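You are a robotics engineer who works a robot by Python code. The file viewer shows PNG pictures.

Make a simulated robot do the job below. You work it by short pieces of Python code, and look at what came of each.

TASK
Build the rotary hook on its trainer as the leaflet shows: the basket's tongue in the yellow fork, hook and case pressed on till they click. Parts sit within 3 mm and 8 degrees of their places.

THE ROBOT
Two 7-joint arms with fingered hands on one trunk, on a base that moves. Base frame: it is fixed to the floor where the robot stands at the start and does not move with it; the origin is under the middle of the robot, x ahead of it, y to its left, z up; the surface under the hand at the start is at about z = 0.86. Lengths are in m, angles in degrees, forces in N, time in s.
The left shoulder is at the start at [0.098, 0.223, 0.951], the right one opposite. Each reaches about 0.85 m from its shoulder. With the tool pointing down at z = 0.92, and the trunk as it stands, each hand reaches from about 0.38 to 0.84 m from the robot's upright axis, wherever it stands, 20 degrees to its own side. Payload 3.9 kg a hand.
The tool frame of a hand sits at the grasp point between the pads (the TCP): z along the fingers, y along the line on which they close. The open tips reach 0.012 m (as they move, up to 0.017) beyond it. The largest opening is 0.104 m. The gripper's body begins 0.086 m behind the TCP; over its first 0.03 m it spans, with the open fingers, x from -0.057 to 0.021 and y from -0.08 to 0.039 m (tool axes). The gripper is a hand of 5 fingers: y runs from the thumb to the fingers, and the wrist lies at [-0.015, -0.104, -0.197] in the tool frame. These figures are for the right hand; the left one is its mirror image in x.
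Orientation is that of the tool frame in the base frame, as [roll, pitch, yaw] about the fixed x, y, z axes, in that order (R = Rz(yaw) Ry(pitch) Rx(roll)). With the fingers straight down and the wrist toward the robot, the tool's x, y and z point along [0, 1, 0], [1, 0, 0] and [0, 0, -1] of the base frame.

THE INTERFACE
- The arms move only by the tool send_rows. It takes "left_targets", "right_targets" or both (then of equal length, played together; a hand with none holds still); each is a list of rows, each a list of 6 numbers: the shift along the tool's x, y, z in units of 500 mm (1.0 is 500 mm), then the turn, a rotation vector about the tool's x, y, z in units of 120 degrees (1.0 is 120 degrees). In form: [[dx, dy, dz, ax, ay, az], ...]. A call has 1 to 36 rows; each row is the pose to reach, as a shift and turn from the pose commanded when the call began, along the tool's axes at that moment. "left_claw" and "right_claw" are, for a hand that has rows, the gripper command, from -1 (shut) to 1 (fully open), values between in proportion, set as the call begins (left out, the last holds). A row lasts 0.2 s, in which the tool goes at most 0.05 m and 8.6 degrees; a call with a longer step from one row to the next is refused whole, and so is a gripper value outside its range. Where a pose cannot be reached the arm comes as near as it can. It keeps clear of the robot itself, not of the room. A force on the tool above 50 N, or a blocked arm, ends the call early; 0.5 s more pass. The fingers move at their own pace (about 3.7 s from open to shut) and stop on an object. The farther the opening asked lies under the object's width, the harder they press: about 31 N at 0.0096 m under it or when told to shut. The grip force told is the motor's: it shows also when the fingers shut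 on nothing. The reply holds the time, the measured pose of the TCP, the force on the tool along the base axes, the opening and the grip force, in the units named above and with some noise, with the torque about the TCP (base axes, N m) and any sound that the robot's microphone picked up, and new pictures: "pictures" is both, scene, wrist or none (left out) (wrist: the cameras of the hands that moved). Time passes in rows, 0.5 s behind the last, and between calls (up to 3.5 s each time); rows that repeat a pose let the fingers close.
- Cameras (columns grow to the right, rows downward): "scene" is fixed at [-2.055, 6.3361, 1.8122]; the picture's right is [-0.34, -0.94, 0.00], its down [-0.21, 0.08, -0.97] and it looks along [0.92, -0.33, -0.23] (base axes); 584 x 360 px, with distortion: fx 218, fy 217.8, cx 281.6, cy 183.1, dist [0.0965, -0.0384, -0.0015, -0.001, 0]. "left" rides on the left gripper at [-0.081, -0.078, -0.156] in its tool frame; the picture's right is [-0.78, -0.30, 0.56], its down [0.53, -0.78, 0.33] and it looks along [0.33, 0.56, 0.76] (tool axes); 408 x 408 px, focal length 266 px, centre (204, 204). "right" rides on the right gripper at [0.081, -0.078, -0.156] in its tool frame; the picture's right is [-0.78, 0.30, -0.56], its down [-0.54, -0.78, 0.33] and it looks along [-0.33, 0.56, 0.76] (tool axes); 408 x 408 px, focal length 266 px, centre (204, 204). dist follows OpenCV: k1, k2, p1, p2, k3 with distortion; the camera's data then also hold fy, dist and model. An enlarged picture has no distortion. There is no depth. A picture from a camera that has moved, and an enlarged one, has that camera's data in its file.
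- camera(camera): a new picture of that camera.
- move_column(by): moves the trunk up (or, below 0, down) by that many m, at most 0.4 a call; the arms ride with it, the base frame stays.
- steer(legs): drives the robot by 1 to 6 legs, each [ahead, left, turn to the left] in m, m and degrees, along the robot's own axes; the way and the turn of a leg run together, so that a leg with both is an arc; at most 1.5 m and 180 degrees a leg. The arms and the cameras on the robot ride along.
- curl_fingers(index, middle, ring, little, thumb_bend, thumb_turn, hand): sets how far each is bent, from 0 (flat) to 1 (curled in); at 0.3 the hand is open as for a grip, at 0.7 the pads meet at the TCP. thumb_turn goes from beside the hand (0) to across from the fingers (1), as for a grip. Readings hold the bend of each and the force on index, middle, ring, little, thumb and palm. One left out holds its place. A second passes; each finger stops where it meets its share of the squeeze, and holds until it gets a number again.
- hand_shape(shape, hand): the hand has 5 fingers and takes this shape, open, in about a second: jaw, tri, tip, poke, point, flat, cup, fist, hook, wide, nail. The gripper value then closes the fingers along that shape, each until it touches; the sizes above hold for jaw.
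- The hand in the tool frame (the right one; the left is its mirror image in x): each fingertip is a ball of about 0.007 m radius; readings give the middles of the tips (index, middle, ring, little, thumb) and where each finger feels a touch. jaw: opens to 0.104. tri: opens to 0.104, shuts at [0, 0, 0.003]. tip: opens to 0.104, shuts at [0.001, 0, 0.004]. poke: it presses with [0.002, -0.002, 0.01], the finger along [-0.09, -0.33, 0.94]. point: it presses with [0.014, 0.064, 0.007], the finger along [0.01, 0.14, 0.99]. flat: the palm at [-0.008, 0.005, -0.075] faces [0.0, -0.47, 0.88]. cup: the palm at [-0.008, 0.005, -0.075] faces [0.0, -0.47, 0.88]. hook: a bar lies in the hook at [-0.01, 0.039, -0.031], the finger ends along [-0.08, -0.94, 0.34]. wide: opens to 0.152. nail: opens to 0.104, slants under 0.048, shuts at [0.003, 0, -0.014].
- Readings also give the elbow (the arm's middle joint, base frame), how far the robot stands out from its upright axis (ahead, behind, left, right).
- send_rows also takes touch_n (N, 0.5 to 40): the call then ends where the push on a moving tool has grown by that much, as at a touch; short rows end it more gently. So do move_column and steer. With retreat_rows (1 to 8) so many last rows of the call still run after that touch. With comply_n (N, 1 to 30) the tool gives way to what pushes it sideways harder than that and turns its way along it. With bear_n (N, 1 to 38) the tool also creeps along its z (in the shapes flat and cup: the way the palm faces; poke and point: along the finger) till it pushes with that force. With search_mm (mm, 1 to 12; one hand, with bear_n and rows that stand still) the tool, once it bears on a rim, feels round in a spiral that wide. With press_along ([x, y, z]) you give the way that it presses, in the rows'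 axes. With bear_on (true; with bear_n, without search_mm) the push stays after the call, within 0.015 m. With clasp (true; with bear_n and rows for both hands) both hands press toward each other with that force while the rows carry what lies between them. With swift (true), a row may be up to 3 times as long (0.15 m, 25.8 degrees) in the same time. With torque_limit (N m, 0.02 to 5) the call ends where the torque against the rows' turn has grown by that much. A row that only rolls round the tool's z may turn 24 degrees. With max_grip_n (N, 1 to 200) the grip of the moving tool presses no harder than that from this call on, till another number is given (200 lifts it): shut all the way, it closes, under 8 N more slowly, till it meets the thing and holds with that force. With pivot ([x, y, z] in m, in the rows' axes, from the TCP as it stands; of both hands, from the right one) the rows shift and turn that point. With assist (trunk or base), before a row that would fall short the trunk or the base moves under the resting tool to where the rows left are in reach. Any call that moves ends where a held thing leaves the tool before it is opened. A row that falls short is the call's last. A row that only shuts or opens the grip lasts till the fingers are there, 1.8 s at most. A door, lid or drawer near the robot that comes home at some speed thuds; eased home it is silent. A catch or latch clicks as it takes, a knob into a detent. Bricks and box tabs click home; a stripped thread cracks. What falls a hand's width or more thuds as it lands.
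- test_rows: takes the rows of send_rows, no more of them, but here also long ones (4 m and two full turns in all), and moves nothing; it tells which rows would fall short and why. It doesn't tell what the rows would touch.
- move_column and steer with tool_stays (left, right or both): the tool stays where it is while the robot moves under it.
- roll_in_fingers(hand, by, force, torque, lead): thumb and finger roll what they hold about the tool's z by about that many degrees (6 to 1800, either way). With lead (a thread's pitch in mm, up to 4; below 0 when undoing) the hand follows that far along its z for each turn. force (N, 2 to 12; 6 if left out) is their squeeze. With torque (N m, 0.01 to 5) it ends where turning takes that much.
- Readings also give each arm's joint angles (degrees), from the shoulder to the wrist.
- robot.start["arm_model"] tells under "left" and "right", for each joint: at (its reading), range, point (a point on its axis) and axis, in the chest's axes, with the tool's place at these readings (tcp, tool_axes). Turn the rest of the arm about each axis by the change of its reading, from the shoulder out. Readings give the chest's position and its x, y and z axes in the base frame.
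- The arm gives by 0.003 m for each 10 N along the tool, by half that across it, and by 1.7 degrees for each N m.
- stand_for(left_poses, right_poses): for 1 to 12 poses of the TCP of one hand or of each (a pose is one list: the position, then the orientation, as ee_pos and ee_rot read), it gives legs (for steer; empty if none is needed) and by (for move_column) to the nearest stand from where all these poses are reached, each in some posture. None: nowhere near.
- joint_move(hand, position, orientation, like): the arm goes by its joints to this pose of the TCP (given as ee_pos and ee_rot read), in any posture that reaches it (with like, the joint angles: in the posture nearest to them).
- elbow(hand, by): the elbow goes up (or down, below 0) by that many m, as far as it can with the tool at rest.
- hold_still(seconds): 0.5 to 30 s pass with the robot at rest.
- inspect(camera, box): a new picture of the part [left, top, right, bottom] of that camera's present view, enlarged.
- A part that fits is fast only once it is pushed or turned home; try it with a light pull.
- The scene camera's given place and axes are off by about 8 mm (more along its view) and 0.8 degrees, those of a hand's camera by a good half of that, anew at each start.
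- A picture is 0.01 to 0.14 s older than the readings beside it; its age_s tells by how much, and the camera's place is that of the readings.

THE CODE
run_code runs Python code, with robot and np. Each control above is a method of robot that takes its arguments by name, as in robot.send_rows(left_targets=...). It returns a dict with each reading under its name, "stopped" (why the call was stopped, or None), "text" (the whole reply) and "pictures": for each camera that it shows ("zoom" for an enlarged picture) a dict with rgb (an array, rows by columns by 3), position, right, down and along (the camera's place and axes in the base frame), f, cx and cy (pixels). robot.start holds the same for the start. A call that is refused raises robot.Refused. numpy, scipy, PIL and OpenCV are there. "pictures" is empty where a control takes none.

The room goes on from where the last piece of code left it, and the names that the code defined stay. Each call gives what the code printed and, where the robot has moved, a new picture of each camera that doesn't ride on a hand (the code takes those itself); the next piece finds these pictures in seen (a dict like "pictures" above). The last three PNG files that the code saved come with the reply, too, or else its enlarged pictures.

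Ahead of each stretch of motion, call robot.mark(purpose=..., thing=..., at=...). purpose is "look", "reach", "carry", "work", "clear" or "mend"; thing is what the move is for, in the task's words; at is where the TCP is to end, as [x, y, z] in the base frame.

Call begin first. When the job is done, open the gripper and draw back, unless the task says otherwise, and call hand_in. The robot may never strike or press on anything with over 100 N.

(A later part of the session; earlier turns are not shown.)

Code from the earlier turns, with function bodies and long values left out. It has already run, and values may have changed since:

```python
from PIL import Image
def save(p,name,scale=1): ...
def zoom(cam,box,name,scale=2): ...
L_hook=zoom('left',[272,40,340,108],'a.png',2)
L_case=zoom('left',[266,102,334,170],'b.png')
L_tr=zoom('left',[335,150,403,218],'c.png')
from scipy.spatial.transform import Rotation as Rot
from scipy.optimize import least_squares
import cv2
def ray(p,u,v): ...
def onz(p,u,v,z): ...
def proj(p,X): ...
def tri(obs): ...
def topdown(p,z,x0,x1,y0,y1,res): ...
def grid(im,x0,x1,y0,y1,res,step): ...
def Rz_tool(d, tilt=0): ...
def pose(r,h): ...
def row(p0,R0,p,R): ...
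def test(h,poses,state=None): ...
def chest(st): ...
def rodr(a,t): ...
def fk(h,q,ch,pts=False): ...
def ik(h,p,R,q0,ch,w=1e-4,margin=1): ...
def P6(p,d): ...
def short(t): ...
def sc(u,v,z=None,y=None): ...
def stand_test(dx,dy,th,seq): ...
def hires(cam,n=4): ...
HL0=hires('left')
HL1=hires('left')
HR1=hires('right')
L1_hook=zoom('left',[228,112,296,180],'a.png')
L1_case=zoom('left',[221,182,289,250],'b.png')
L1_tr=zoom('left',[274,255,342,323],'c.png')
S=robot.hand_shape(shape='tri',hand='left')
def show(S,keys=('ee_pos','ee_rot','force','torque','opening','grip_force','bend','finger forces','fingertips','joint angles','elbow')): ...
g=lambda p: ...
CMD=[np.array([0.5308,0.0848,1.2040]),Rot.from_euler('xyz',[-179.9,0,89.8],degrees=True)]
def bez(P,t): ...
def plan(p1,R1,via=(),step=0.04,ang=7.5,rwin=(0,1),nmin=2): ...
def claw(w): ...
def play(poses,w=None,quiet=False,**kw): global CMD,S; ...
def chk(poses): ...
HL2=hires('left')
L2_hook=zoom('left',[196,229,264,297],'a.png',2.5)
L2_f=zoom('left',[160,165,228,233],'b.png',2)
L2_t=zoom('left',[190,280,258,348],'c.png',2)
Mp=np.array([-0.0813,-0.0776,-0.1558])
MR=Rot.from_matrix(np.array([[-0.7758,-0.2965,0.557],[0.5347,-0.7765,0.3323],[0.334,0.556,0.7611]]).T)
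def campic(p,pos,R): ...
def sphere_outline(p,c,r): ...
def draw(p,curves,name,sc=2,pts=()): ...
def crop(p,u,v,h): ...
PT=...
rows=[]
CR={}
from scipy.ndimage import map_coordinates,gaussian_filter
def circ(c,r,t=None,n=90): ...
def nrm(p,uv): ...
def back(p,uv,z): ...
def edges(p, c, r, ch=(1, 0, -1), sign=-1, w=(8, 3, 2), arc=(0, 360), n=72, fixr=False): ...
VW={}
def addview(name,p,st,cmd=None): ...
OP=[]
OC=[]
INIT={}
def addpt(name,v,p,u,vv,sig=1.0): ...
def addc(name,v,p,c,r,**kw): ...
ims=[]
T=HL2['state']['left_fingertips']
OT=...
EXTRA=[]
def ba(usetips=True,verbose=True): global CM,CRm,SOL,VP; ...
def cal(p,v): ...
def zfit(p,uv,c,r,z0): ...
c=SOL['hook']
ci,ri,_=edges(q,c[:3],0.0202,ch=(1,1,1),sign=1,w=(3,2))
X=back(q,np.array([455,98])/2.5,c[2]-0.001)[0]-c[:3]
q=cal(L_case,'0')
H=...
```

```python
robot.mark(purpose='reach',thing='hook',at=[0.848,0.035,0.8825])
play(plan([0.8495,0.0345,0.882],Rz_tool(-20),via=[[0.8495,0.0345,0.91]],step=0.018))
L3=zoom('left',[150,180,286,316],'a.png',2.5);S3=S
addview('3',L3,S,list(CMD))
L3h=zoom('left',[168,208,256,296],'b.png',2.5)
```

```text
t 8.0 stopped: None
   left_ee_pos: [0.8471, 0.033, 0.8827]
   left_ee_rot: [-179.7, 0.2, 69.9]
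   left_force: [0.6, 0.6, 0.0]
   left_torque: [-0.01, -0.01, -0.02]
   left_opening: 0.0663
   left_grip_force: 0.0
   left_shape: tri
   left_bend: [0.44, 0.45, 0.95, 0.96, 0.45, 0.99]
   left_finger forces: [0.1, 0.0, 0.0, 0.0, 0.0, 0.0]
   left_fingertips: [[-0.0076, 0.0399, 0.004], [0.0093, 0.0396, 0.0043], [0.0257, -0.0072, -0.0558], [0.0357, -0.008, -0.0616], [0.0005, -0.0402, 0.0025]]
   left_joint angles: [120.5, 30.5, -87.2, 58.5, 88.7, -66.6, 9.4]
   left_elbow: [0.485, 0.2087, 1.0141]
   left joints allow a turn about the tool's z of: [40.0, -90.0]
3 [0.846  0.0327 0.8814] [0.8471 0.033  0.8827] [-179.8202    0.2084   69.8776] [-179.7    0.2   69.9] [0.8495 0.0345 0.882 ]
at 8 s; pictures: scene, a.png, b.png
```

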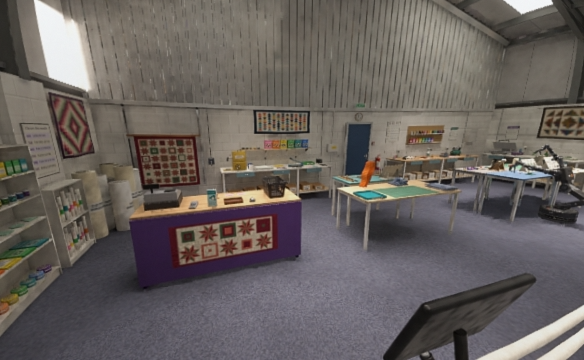

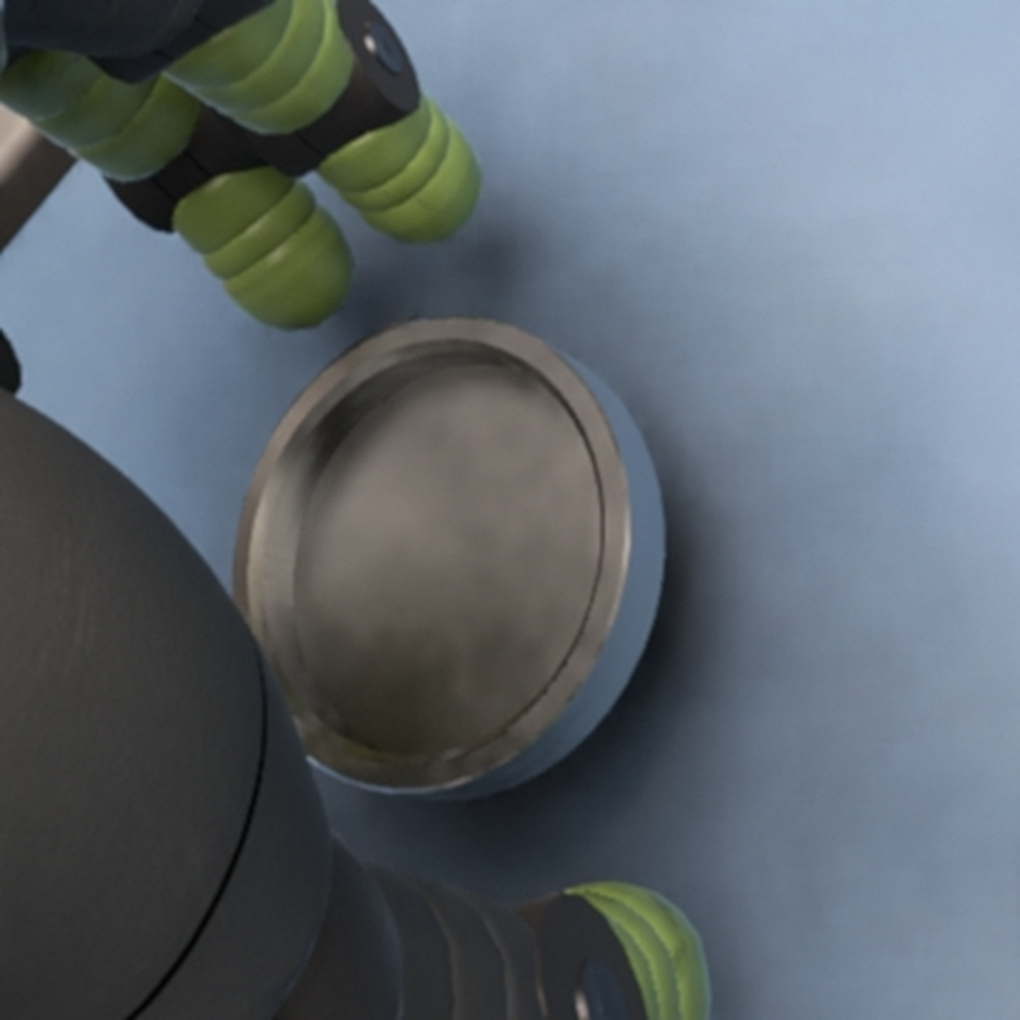

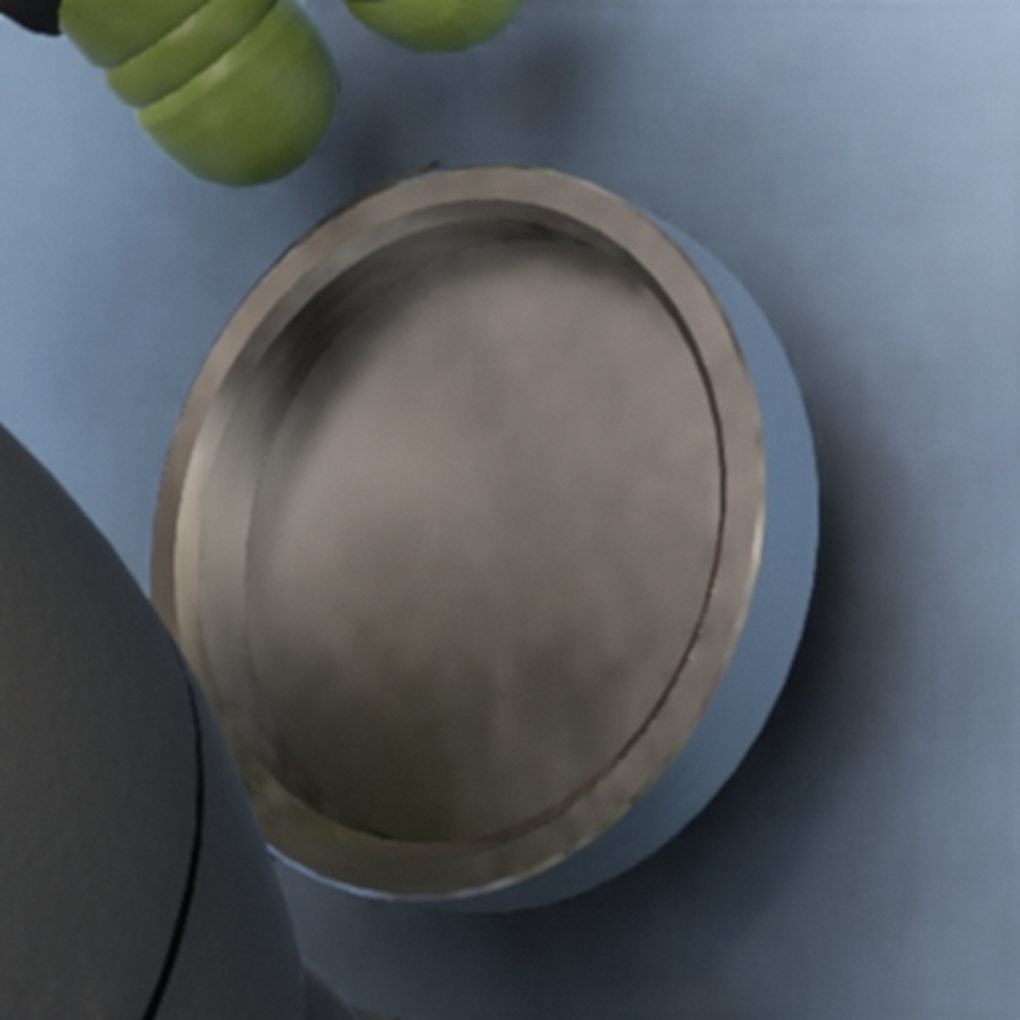

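```python
ba(verbose=False)
im=addc('hook','3',cal(L3h,'3'),SOL['hook'][:3],0.0225,w=(10,4,2),arc=(150,440))
ba()
print('in tool',VP['3'][1].inv().apply(SOL['hook'][:3]-VP['3'][0]))
Image.fromarray(im).save('a.png')
```

```text
hook 3 [0.848  0.0347 0.8837] 0.02238 45
cost 14.36771532960341 mount mm [ 3.1638  0.1798 -0.5155] [1.2573 1.261  1.9903] deg [-0.4126 -0.0236 -0.2538] [0.0914 0.1314 0.1383]
 view 0 [0.4316 0.2476 1.2041] [-179.92    0.02   89.9 ] [0.17 0.   0.19] [-0.02 -0.03  0.02] 
 view 1 [0.5318 0.0843 1.2038] [-179.75   -0.01   89.77] [ 0.1  -0.07  0.17] [-0.   -0.01 -0.03] 
 view 2 [0.841  0.0296 0.9252] [-179.75    0.21   69.91] [-0.34 -0.68 -0.64] [0.   0.02 0.01] [-2.04 -0.38  0.2 ]
 view 3 [0.8466 0.0337 0.8822] [-179.75    0.19   69.89] [0.06 0.81 0.19] [ 0.02 -0.    0.  ] [-2.9  -0.85  0.22]
  hook [0.8483 0.0357 0.8835 0.0225] [1.66 1.   2.2  0.06]
  case [0.7704 0.107  0.8797 0.0151] [1.67 1.05 2.26 0.06]
  bob [0.6611 0.141  0.8716 0.0124] [1.61 1.14 2.32 0.05]
  shaft [0.5268 0.0945 0.9135 0.0037] [1.45 1.23 2.34 0.04]
  cone [0.5268 0.0944 0.9014 0.018 ] [1.46 1.24 2.36 0.05]
  lf [ 0.842  -0.0843  0.8641] [1.65 0.98 2.29]
  wd [ 0.975  -0.0435  0.8712] [2.86 1.1  2.95]
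  lug [0.7703 0.0825 0.8742] [1.63 1.07 2.28]
  inner [ 1.1625 -0.0491  0.8686] [6.1  1.33 4.02]
  forkL [0.5619 0.0999 0.9349] [1.5  1.18 2.41]
  forkR [0.5614 0.0871 0.935 ] [1.49 1.18 2.41]
  screw [0.5692 0.0389 0.8745] [1.5  1.21 2.54]
in tool [ 0.0025  0.0009 -0.0013]
at 8 s; pictures: a.png
```

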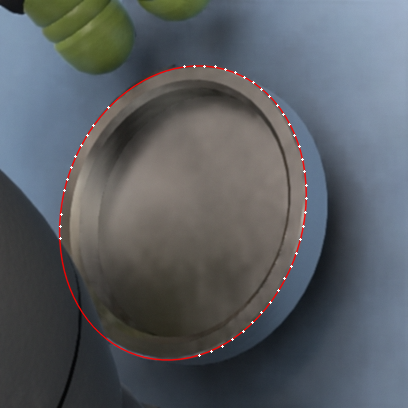

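```python
play([tuple(CMD)]*2,w=0,max_grip_n=16)
L4=zoom('left',[150,180,286,316],'a.png',2.5);S4=S
```

```text
t 10.4 stopped: None
   left_ee_pos: [0.8473, 0.0328, 0.8828]
   left_ee_rot: [-179.7, 0.2, 69.9]
   left_force: [0.8, -0.3, -0.4]
   left_mean force: [-0.07, -0.15, -0.15]
   left_torque: [0.01, -0.04, -0.01]
   left_opening: 0.0365
   left_grip_force: 11.2
   left_shape: tri
   left_bend: [0.58, 0.56, 1.0, 1.0, 0.55, 1.0]
   left_finger forces: [4.9, 5.4, 0.1, 0.1, 10.3, 0.0]
   left_fingertips: [[-0.0087, 0.0227, 0.0044], [0.0089, 0.0254, 0.0038], [0.0252, -0.0061, -0.0622], [0.0358, -0.0072, -0.0683], [-0.0011, -0.0275, 0.0034]]
   left_touch: [[-0.008, 0.0189, 0.0043], [0.0078, 0.02, 0.0039], -, -, [-0.0003, -0.0217, 0.0025]]
   left_joint angles: [120.5, 30.4, -87.2, 58.5, 88.7, -66.6, 9.4]
   left_elbow: [0.485, 0.2087, 1.0141]
   left joints allow a turn about the tool's z of: [40.0, -90.0]
at 10 s; pictures: scene, a.png
```

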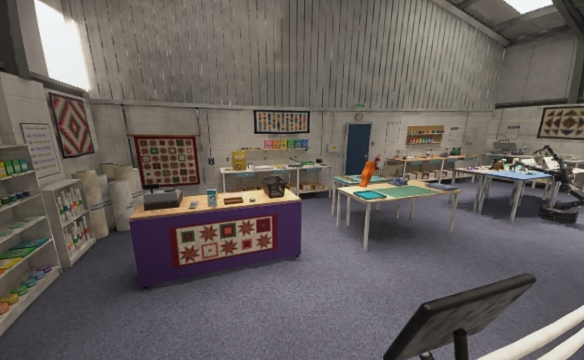

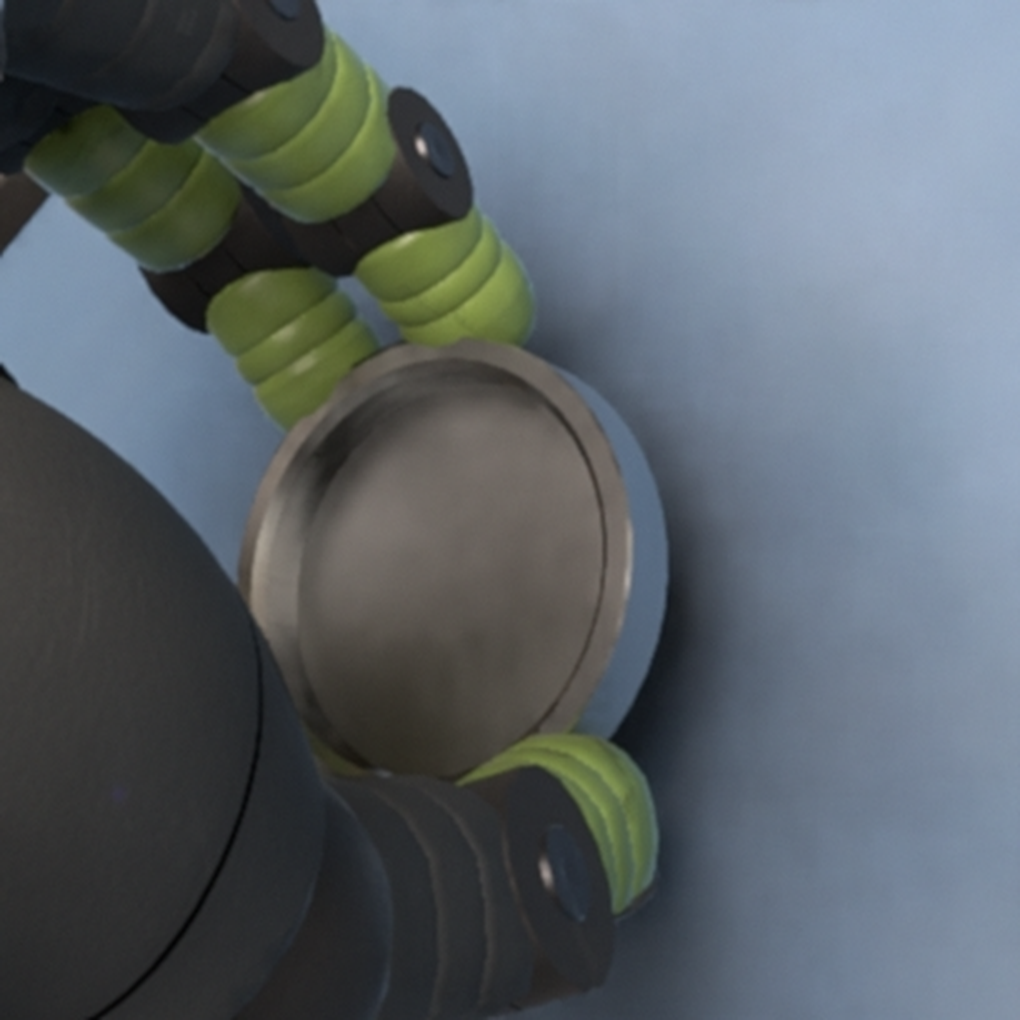

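```python
def toolpic(p): return campic(p,CM,CRm)
def fit3d(p,E,c,r):
    D=nrm(p,E)@np.array([p['right'],p['down'],p['along']]);o=p['position']
    def f(x,w):
        n=np.array([x[3],x[4],1.]);l=((x[:3]-o)@n)/(D@n);return np.r_[np.linalg.norm(o+D*l[:,None]-x[:3],axis=1)-r,w*x[3:]]
    a=least_squares(f,np.r_[c,0,0],args=(1e-4,),x_scale=[1e-3]*3+[.02]*2);b=least_squares(f,np.r_[c,0,0],args=(10,),x_scale=[1e-3]*3+[.02]*2)
    print('free',a.x[:3],'tilt',np.degrees(a.x[3:]),'rms',a.fun.std(),'| level',b.x[:3],b.fun.std())
    return a.x,b.x[:3]
q=toolpic(L4);c,r,E=edges(q,[0.0015,0,-0.0013],0.0225,w=(8,3,2),arc=(10,220));fit3d(q,E,c,0.0225)
pl=plan([0.5285,0.0945,0.975],Rz_tool(-72),via=[[0.8495,0.0345,0.99],[0.75,0.055,0.985]],rwin=(0.08,1))
print(len(pl),chk(pl))
robot.mark(purpose='carry',thing='hook',at=[0.527,0.094,0.925])
play(pl)
HL5=hires('left');addview('5',HL5,S,list(CMD));save(HL5,'a.png',0.7)
L5h=zoom('left',[168,208,256,296],'b.png',2)
L5s=zoom('left',[220,220,300,300],'c.png',2)
```

```text
free [ 0.0028 -0.0015 -0.0017] tilt [-2.0672  1.4916] rms 5.2131196268794355e-05 | level [ 0.0037 -0.0002  0.0003] 0.00011592652215531518
12 every row is in reach
t 13.0 stopped: stopped in row 11 (left hand): the held thing left the tool; the commanded pose is now the measured one
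   left_ee_pos: [0.5576, 0.0883, 0.9779]
   left_ee_rot: [-179.8, 0.2, 22.7]
   left_force: [1.2, 0.8, 0.4]
   left_torque: [0.0, 0.0, 0.01]
   left_opening: 0.0075
   left_grip_force: 0.1
   left_shape: tri
   left_bend: [0.67, 0.67, 0.95, 0.96, 0.67, 1.0]
   left_finger forces: [0.0, 0.1, 0.1, 0.0, 0.0, 0.0]
   left_fingertips: [[-0.0084, 0.0097, 0.0041], [0.0089, 0.011, 0.0038], [0.025, -0.0067, -0.0549], [0.0364, -0.0076, -0.0624], [-0.0005, -0.0107, 0.0034]]
   left_joint angles: [127.7, 65.9, -71.1, 103.5, 122.1, -88.4, -18.7]
   left_elbow: [0.3378, 0.3531, 1.0086]
   left joints allow a turn about the tool's z of: [100.0, -200.0]
   stopped in row 11 (left hand): the held thing left the tool; the commanded pose is now the measured one
5 [0.5577 0.0886 0.978 ] [0.5576 0.0883 0.9779] [-179.9423    0.1799   22.8098] [-179.8    0.2   22.7] [0.5576 0.0883 0.9779]
at 14 s; pictures: scene, a.png, b.png, c.png
```

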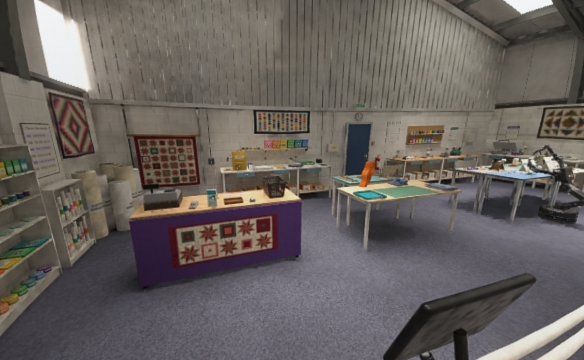

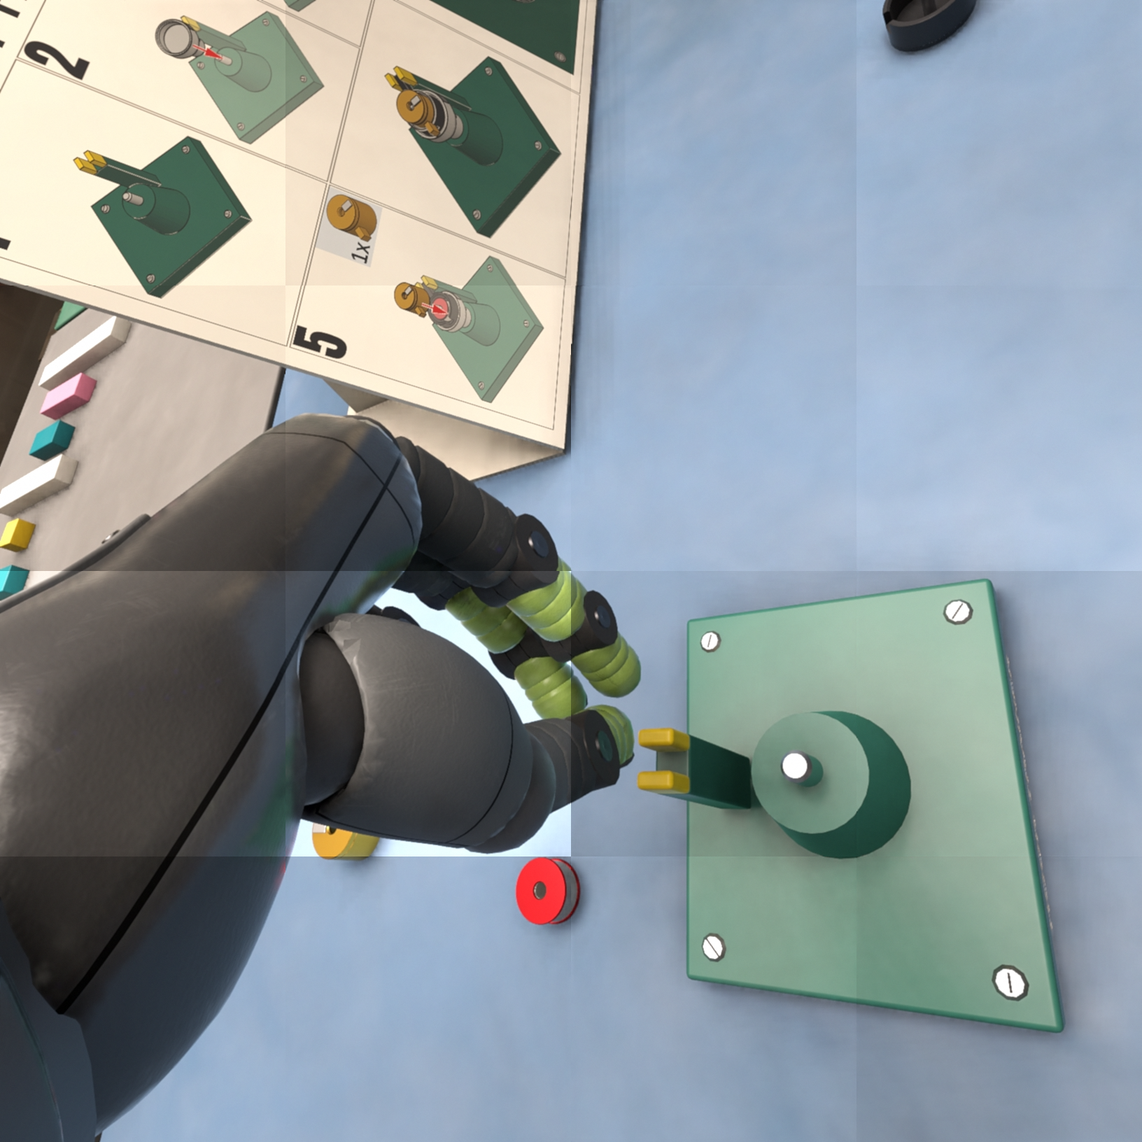

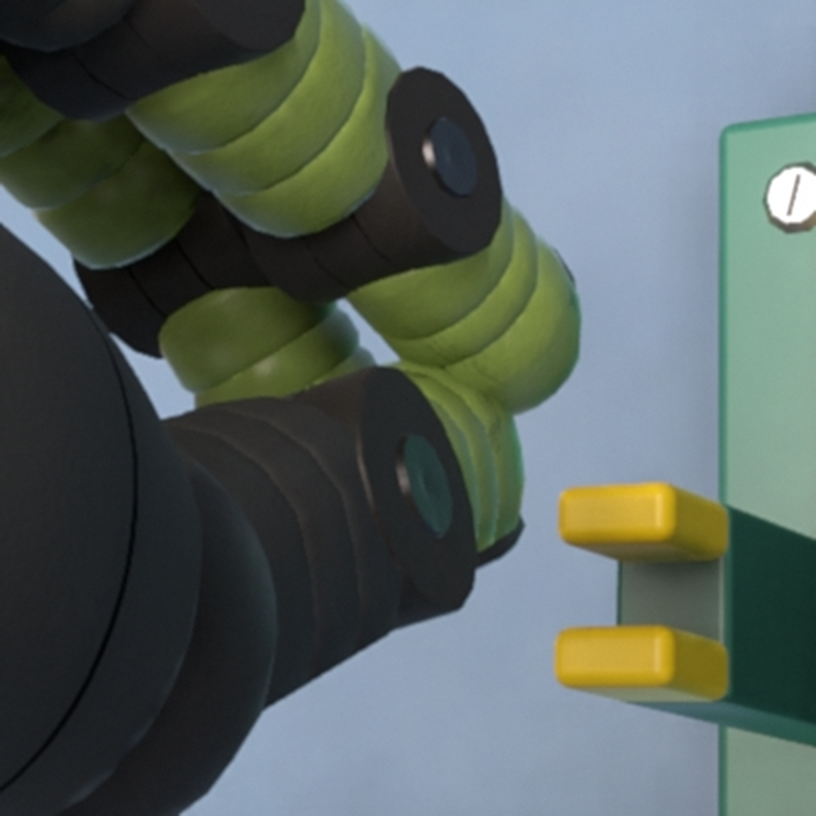

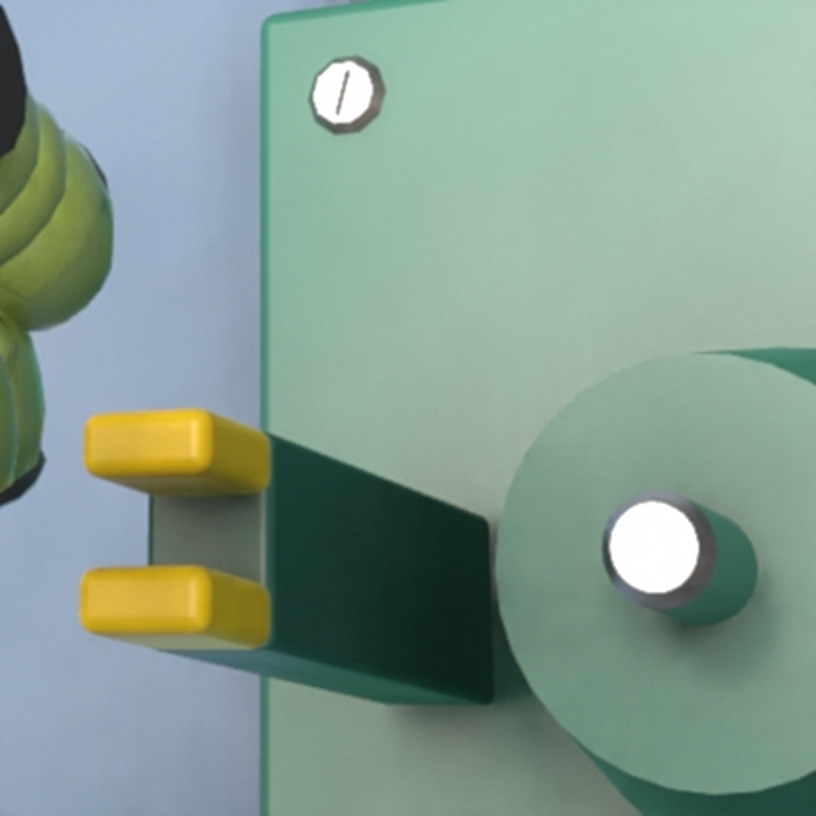

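```python
print(S['text'][-600:])
S5=S
zs=zoom('scene',[505,165,537,185],'a.png')
zs2=zoom('scene',[490,150,570,200],'b.png')
```

```text
0.0003], [-0.0429, 0.0572, -0.0188], [-0.0003, -0.0593, 0.0019]]
right_joint angles: [152.5, 18.4, -71.3, 46.3, -99.8, 109.9, -152.6]
right_elbow: [0.4194, -0.472, 1.175]
left joints allow a turn about the tool's z of: [100.0, -200.0]
trunk travel left (down, up): [-0.091, 0.3]
robot x, y, heading: [0.0979, -0.1565, -0.1]
stands out: [0.655, 0.448, 0.587, 0.382]
chest position: [0.1612, -0.1615, 0.9624]
chest axes: [[0.9491, -0.0021, -0.315], [0.0019, 1.0, -0.0009], [0.315, 0.0002, 0.9491]]
stopped in row 11 (left hand): the held thing left the tool; the commanded pose is now the measured one
at 18 s; pictures: a.png, b.png
```

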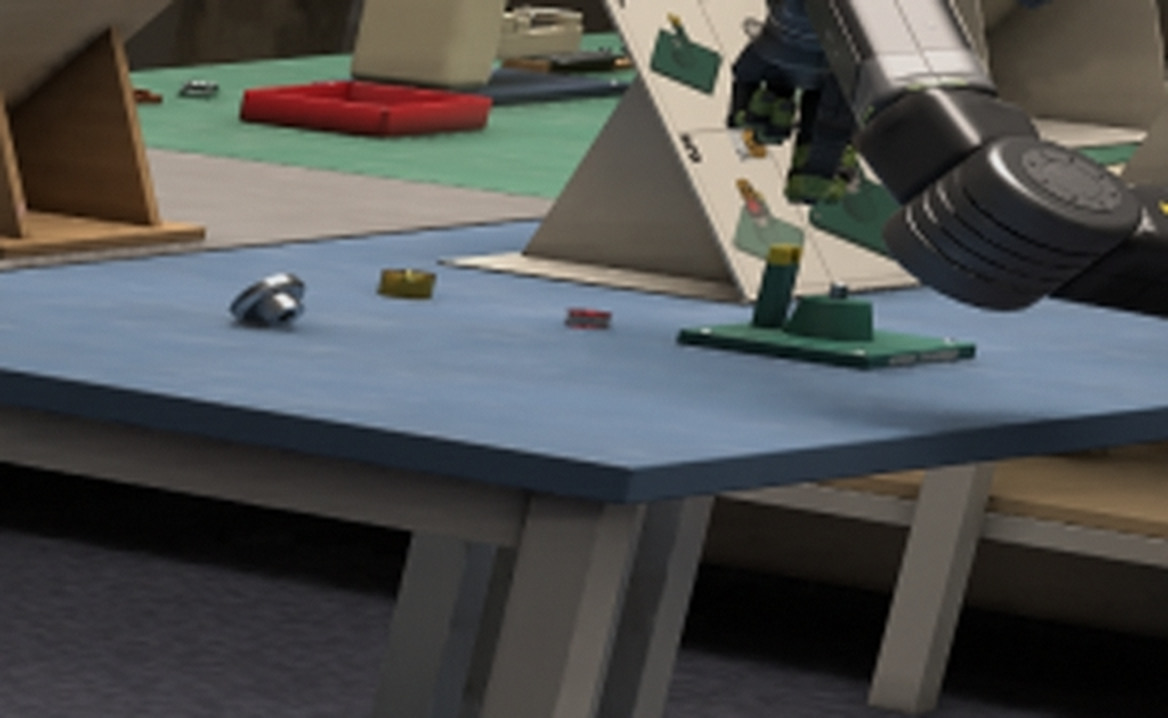

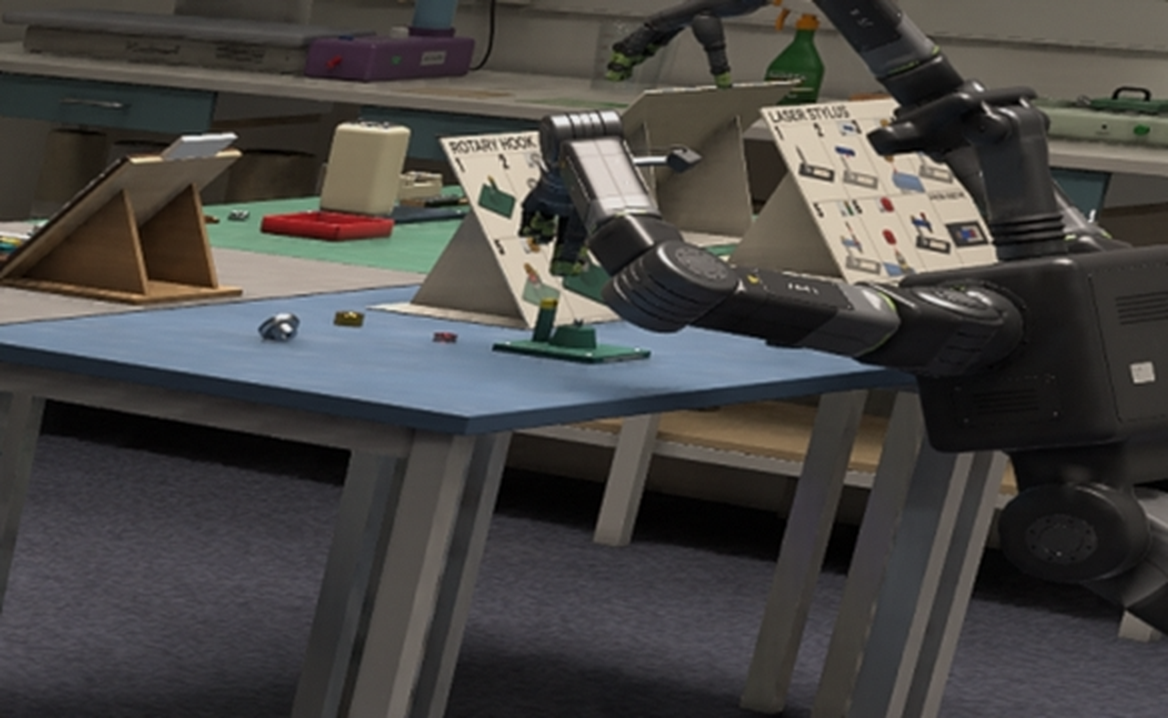

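```python
L5t=zoom('left',[255,240,335,320],'c.png',2)
L5b=zoom('left',[162,284,230,352],'c.png',2)
print(L5t['position'],HL5['position'])
ba(verbose=False)
ims=[]
q=cal(L5t,'5')
ims.append(addc('shaft','5',q,onz(cal(HL5,'5'),795/.7,766/.7,SOL['shaft'][2]),0.0037,ch=(1,1,1),w=(4,2,2)))
ims.append(addc('cone','5',q,onz(cal(HL5,'5'),810/.7,771/.7,SOL['cone'][2]),0.018,ch=(1,1,1),sign=0,w=(6,2,2)))
ims.append(addc('bob','5',cal(L5b,'5'),onz(cal(HL5,'5'),540/.7,890/.7,SOL['bob'][2]),0.0124,ch=(1,-1,0),w=(5,2,2)))
addpt('forkR','5',L5s,146/2,441/2,2);addpt('forkL','5',L5s,144/2,599/2,2);addpt('screw','5',L5s,342/2,93/2,1)
c1=crop(HL1,1037/.7,519/.7,25);c5=crop(HL5,565/.7,451/.7,25)
Image.fromarray(np.hstack(ims)).save('a.png')
Image.fromarray(np.hstack([draw(c,[],None,8) for c in (c1,c5)])).save('b.png')
ba(False)
print('in tool',VP['3'][1].inv().apply(SOL['hook'][:3]-VP['3'][0]))
zs3=zoom('scene',[505,165,537,185],'c.png')
for n,uv in [('case',(408,272)),('bob',(589,312)),('shaft',(840,284))]:
    print(n,proj(zs,SOL[n][:3])[0]*2-uv)
```

```text
[0.4532 0.1286 1.1344] [0.4531 0.1287 1.1341]
shaft 5 [0.5265 0.0959 0.9135] 0.00359 72
cone 5 [0.5264 0.0959 0.9014] 0.01794 57
bob 5 [0.6469 0.1331 0.8716] 0.01227 70
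cost 653.3642543472638 mount mm [-2.9438  8.2986  0.2881] [0.9646 1.0162 2.9984] deg [ 0.192  -0.1496 -0.3188] [0.1202 0.1423 0.1368]
 view 0 [0.432  0.2476 1.2045] [-179.92    0.15   89.86] [ 0.62 -0.05  0.55] [-0.15 -0.03 -0.02] 
 view 1 [0.532  0.0844 1.204 ] [-179.78    0.11   89.66] [0.29 0.06 0.4 ] [-0.12 -0.03 -0.13] 
 view 2 [0.841  0.0297 0.9227] [-179.78    0.21   69.9 ] [-0.33 -0.6  -3.16] [-0.01 -0.01 -0.  ] [-2.03 -0.29 -2.31]
 view 3 [0.8459 0.0338 0.88  ] [-179.75    0.19   69.89] [-0.67  0.92 -2.04] [0.01 0.01 0.  ] [-3.63 -0.75 -2.  ]
 view 5 [0.5577 0.0883 0.9858] [178.9   -4.26  25.65] [ 0.07 -0.17  7.9 ] [ 0.71 -4.56  2.85] [0.1  0.   7.94]
  hook [0.852  0.0279 0.8784 0.0225] [1.02 0.93 3.32 0.06]
  case [0.7739 0.0992 0.8752 0.015 ] [0.99 0.87 3.29 0.06]
  bob [0.6649 0.133  0.8669 0.0131] [0.94 0.86 3.26 0.05]
  shaft [0.5302 0.0867 0.9124 0.0037] [0.87 0.88 3.19 0.03]
  cone [0.5302 0.0869 0.9014 0.0182] [0.89 0.9  3.21 0.06]
  lf [ 0.8452 -0.0922  0.8598] [1.15 1.01 3.4 ]
  wd [ 0.9791 -0.0515  0.8647] [2.53 1.16 3.98]
  lug [0.7736 0.0747 0.8701] [0.93 0.91 3.31]
  inner [ 1.1673 -0.0571  0.8601] [6.14 1.46 5.  ]
  forkL [0.5656 0.0925 0.9334] [0.92 0.84 3.26]
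  forkR [0.5651 0.0797 0.9339] [0.92 0.85 3.26]
  screw [0.5726 0.0316 0.8735] [1.02 0.98 3.43]
in tool [-0.0034  0.0078  0.0016]
case [-38.0946  68.771 ]
bob [-69.7566  67.848 ]
shaft [-39.877  65.751]
at 19 s; pictures: a.png, b.png, c.png
```

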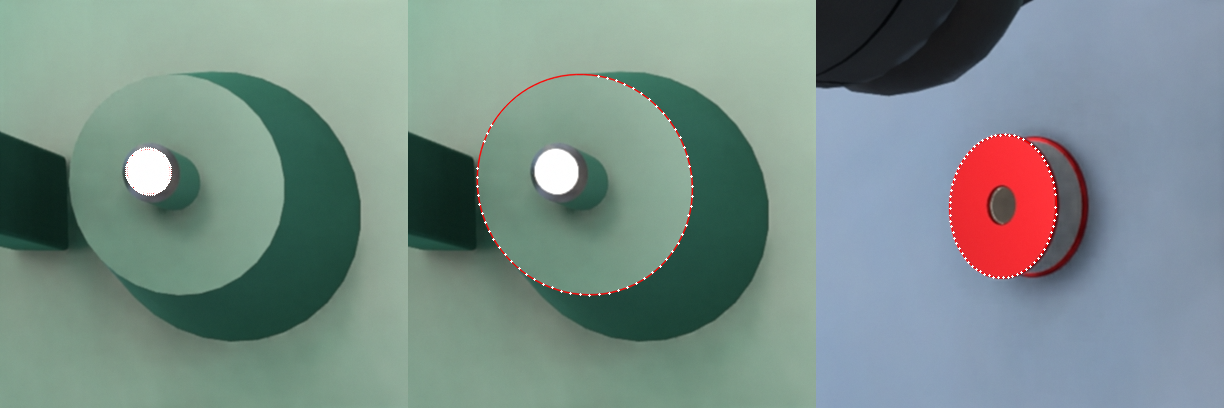

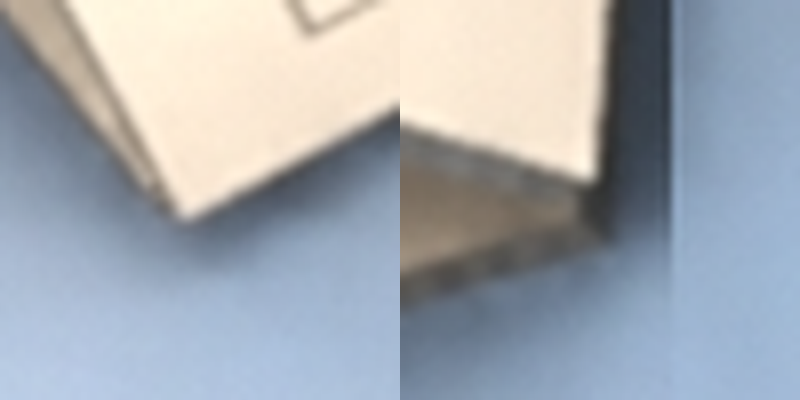

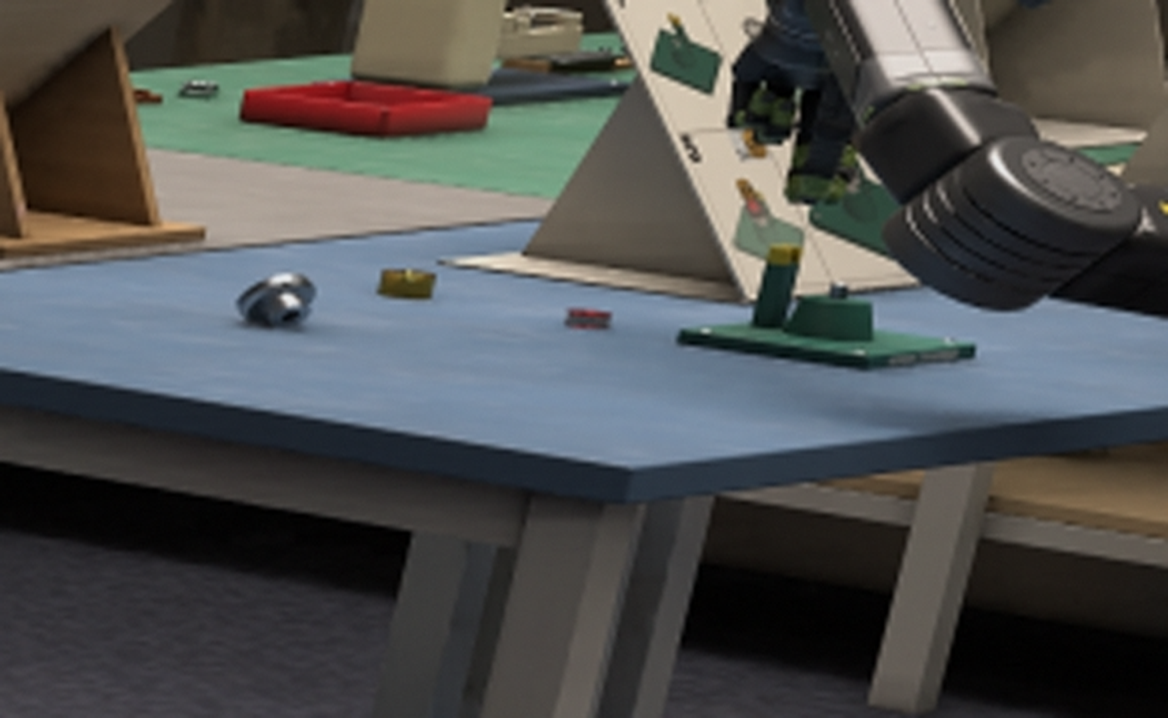

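```python
OC[:]=[(('bob2',)+o[1:]) if (o[0],o[1])==('bob','5') else o for o in OC];INIT['bob2']=np.array([0.647,0.133,0.8716,0.0124])
EXTRA[:]=[lambda s:[(s['bob2'][2]-s['bob'][2])/1e-4,(s['bob2'][3]-s['bob'][3])/1e-4],lambda s:(s['cone'][:2]-s['shaft'][:2])/1e-4]
addpt('lf2','1',c1,184/8,222/8,0.7);addpt('lf2','5',c5,198/8,185/8,1.0);INIT['lf2']=np.array([0.648,-0.082,0.864])
ba(False)
print('in tool',VP['3'][1].inv().apply(SOL['hook'][:3]-VP['3'][0]))
print('hook now',onz(zs3,(277-39)/2,(300+67)/2,0.877),onz(zs3,(408-39)/2,(272+67)/2,0.880))
zs4=zoom('scene',[508,170,524,180],'c.png')
```

```text
cost 17.945592661766355 mount mm [3.2724 0.4861 0.0146] [0.7656 0.7882 2.9999] deg [-0.4694  0.0773 -0.1519] [0.0807 0.1127 0.1188]
 view 0 [0.4315 0.2478 1.204 ] [-179.93    0.01   89.89] [0.11 0.21 0.12] [-0.01 -0.04  0.  ] 
 view 1 [0.5317 0.0841 1.2036] [-179.73   -0.01   89.78] [-0.   -0.23 -0.03] [-0.01  0.01 -0.02] 
 view 2 [0.841  0.0297 0.9251] [-179.75    0.21   69.92] [-0.34 -0.65 -0.79] [0.   0.02 0.01] [-2.04 -0.34  0.05]
 view 3 [0.8467 0.0337 0.8821] [-179.75    0.19   69.89] [0.12 0.89 0.05] [0.01 0.01 0.  ] [-2.84 -0.77  0.08]
 view 5 [0.5577 0.0884 0.9785] [-179.89    0.18   22.76] [ 0.1  -0.11  0.56] [-0.01 -0.01  0.  ] [0.13 0.06 0.59]
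  hook [0.849  0.0359 0.8829 0.0225] [0.82 0.78 3.09 0.05]
  case [0.7714 0.1073 0.879  0.0151] [0.79 0.71 3.11 0.06]
  bob [0.6622 0.1416 0.8707 0.0124] [0.7  0.66 3.12 0.05]
  shaft [0.5276 0.0952 0.9123 0.0036] [0.64 0.65 3.11 0.03]
  cone [0.5276 0.0952 0.9002 0.0181] [0.64 0.65 3.11 0.05]
  lf [ 0.8427 -0.0842  0.8632] [0.96 0.84 3.14]
  wd [ 0.9757 -0.0436  0.8707] [2.45 1.03 3.68]
  lug [0.7711 0.0828 0.8736] [0.74 0.76 3.12]
  inner [ 1.1618 -0.0494  0.8692] [5.81 1.33 4.54]
  forkL [0.5627 0.1005 0.9338] [0.72 0.64 3.17]
  forkR [0.5622 0.0877 0.9339] [0.72 0.64 3.16]
  screw [0.5702 0.0395 0.8728] [0.75 0.7  3.21]
  bob2 [0.6487 0.1324 0.8707 0.0124] [0.76 0.65 3.12 0.05]
  lf2 [ 0.6498 -0.0782  0.8653] [1.09 0.83 3.32]
in tool [ 0.0028  0.0015 -0.0009]
hook now [0.7398 0.3378 0.877 ] [0.7645 0.1212 0.88  ]
at 19 s; pictures: c.png
```

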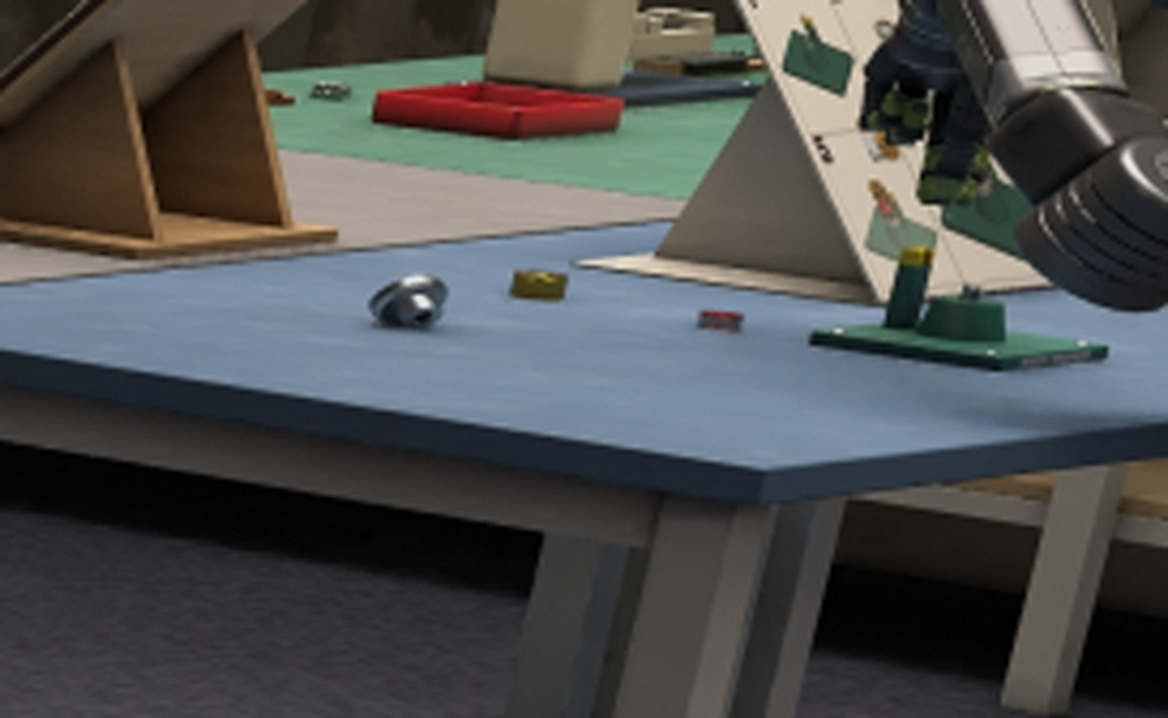

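```python
ba(True,verbose=False)
CMD=[VP['5'][0].copy(),VP['5'][1]]
pl=plan([0.72,0.31,0.97],Rz_tool(0),via=[[0.63,0.19,0.99]])
print(len(pl),chk(pl))
robot.mark(purpose='mend',thing='hook',at=[0.745,0.325,0.885])
play(pl,w=0.062)
HL6=hires('left',2);addview('6',HL6,S,list(CMD));save(HL6,'a.png',1.2)
```

```text
11 every row is in reach
t 22.1 stopped: None
   left_ee_pos: [0.7196, 0.3107, 0.9714]
   left_ee_rot: [179.7, 0.0, 89.9]
   left_force: [-0.1, -0.1, 0.1]
   left_torque: [0.01, 0.01, -0.01]
   left_opening: 0.0607
   left_grip_force: 0.0
   left_shape: tri
   left_bend: [0.46, 0.46, 0.95, 0.96, 0.47, 1.0]
   left_finger forces: [0.1, 0.0, 0.0, 0.1, 0.0, 0.0]
   left_fingertips: [[-0.0082, 0.0383, 0.0042], [0.0088, 0.0382, 0.004], [0.0244, -0.0067, -0.0563], [0.0364, -0.0076, -0.0624], [-0.0004, -0.039, 0.0027]]
   left_joint angles: [129.2, 62.9, -79.3, 70.8, 84.3, -83.8, 7.5]
   left_elbow: [0.3509, 0.3446, 1.0164]
   left joints allow a turn about the tool's z of: [50.0, -120.0]
6 [0.7205 0.3092 0.9693] [0.7196 0.3107 0.9714] [179.7706   0.0093  89.8593] [179.7   0.   89.9] [0.72 0.31 0.97]
at 22 s; pictures: scene, a.png
```

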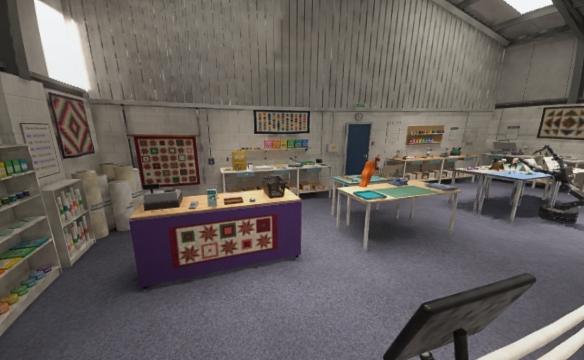

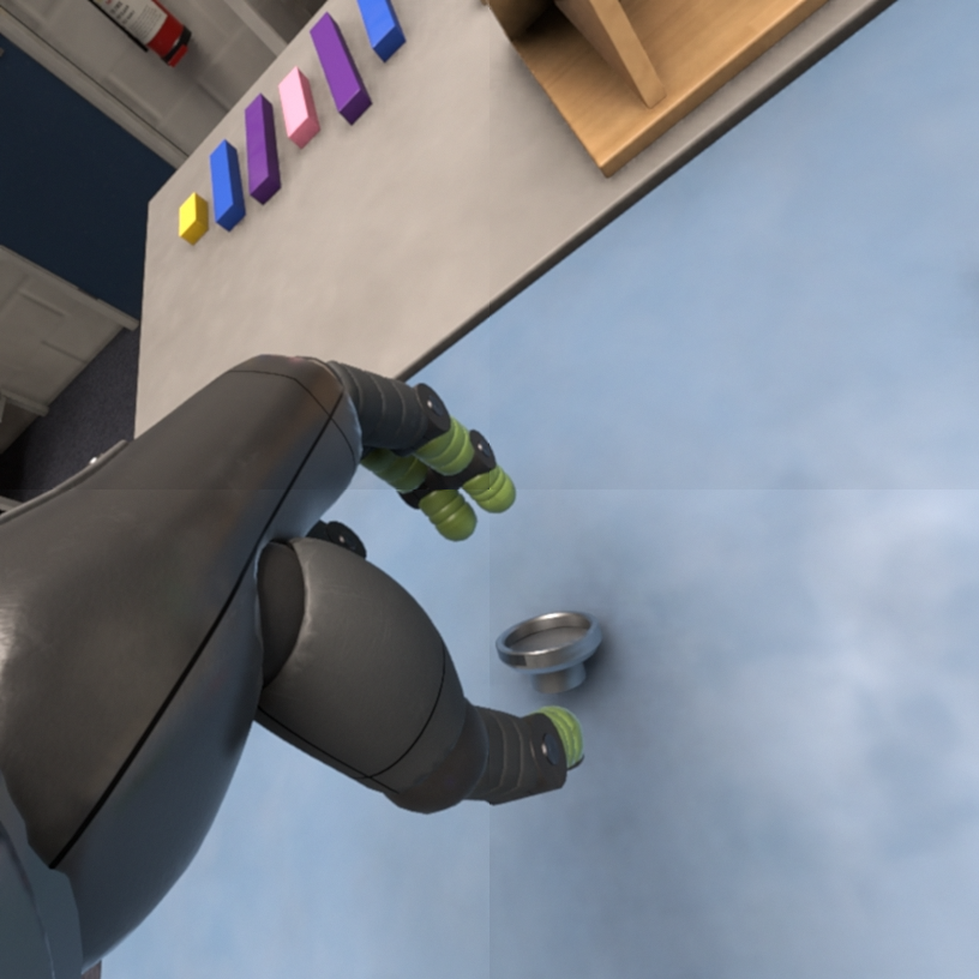

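```python
L6=zoom('left',[199,242,259,302],'a.png',2.5)
zs4=zoom('scene',[505,165,537,185],'c.png')
print(L6['position'],HL6['position'])
```

```text
[0.6421 0.2281 1.1248] [0.6421 0.2281 1.1248]
at 22 s; pictures: a.png, c.png
```

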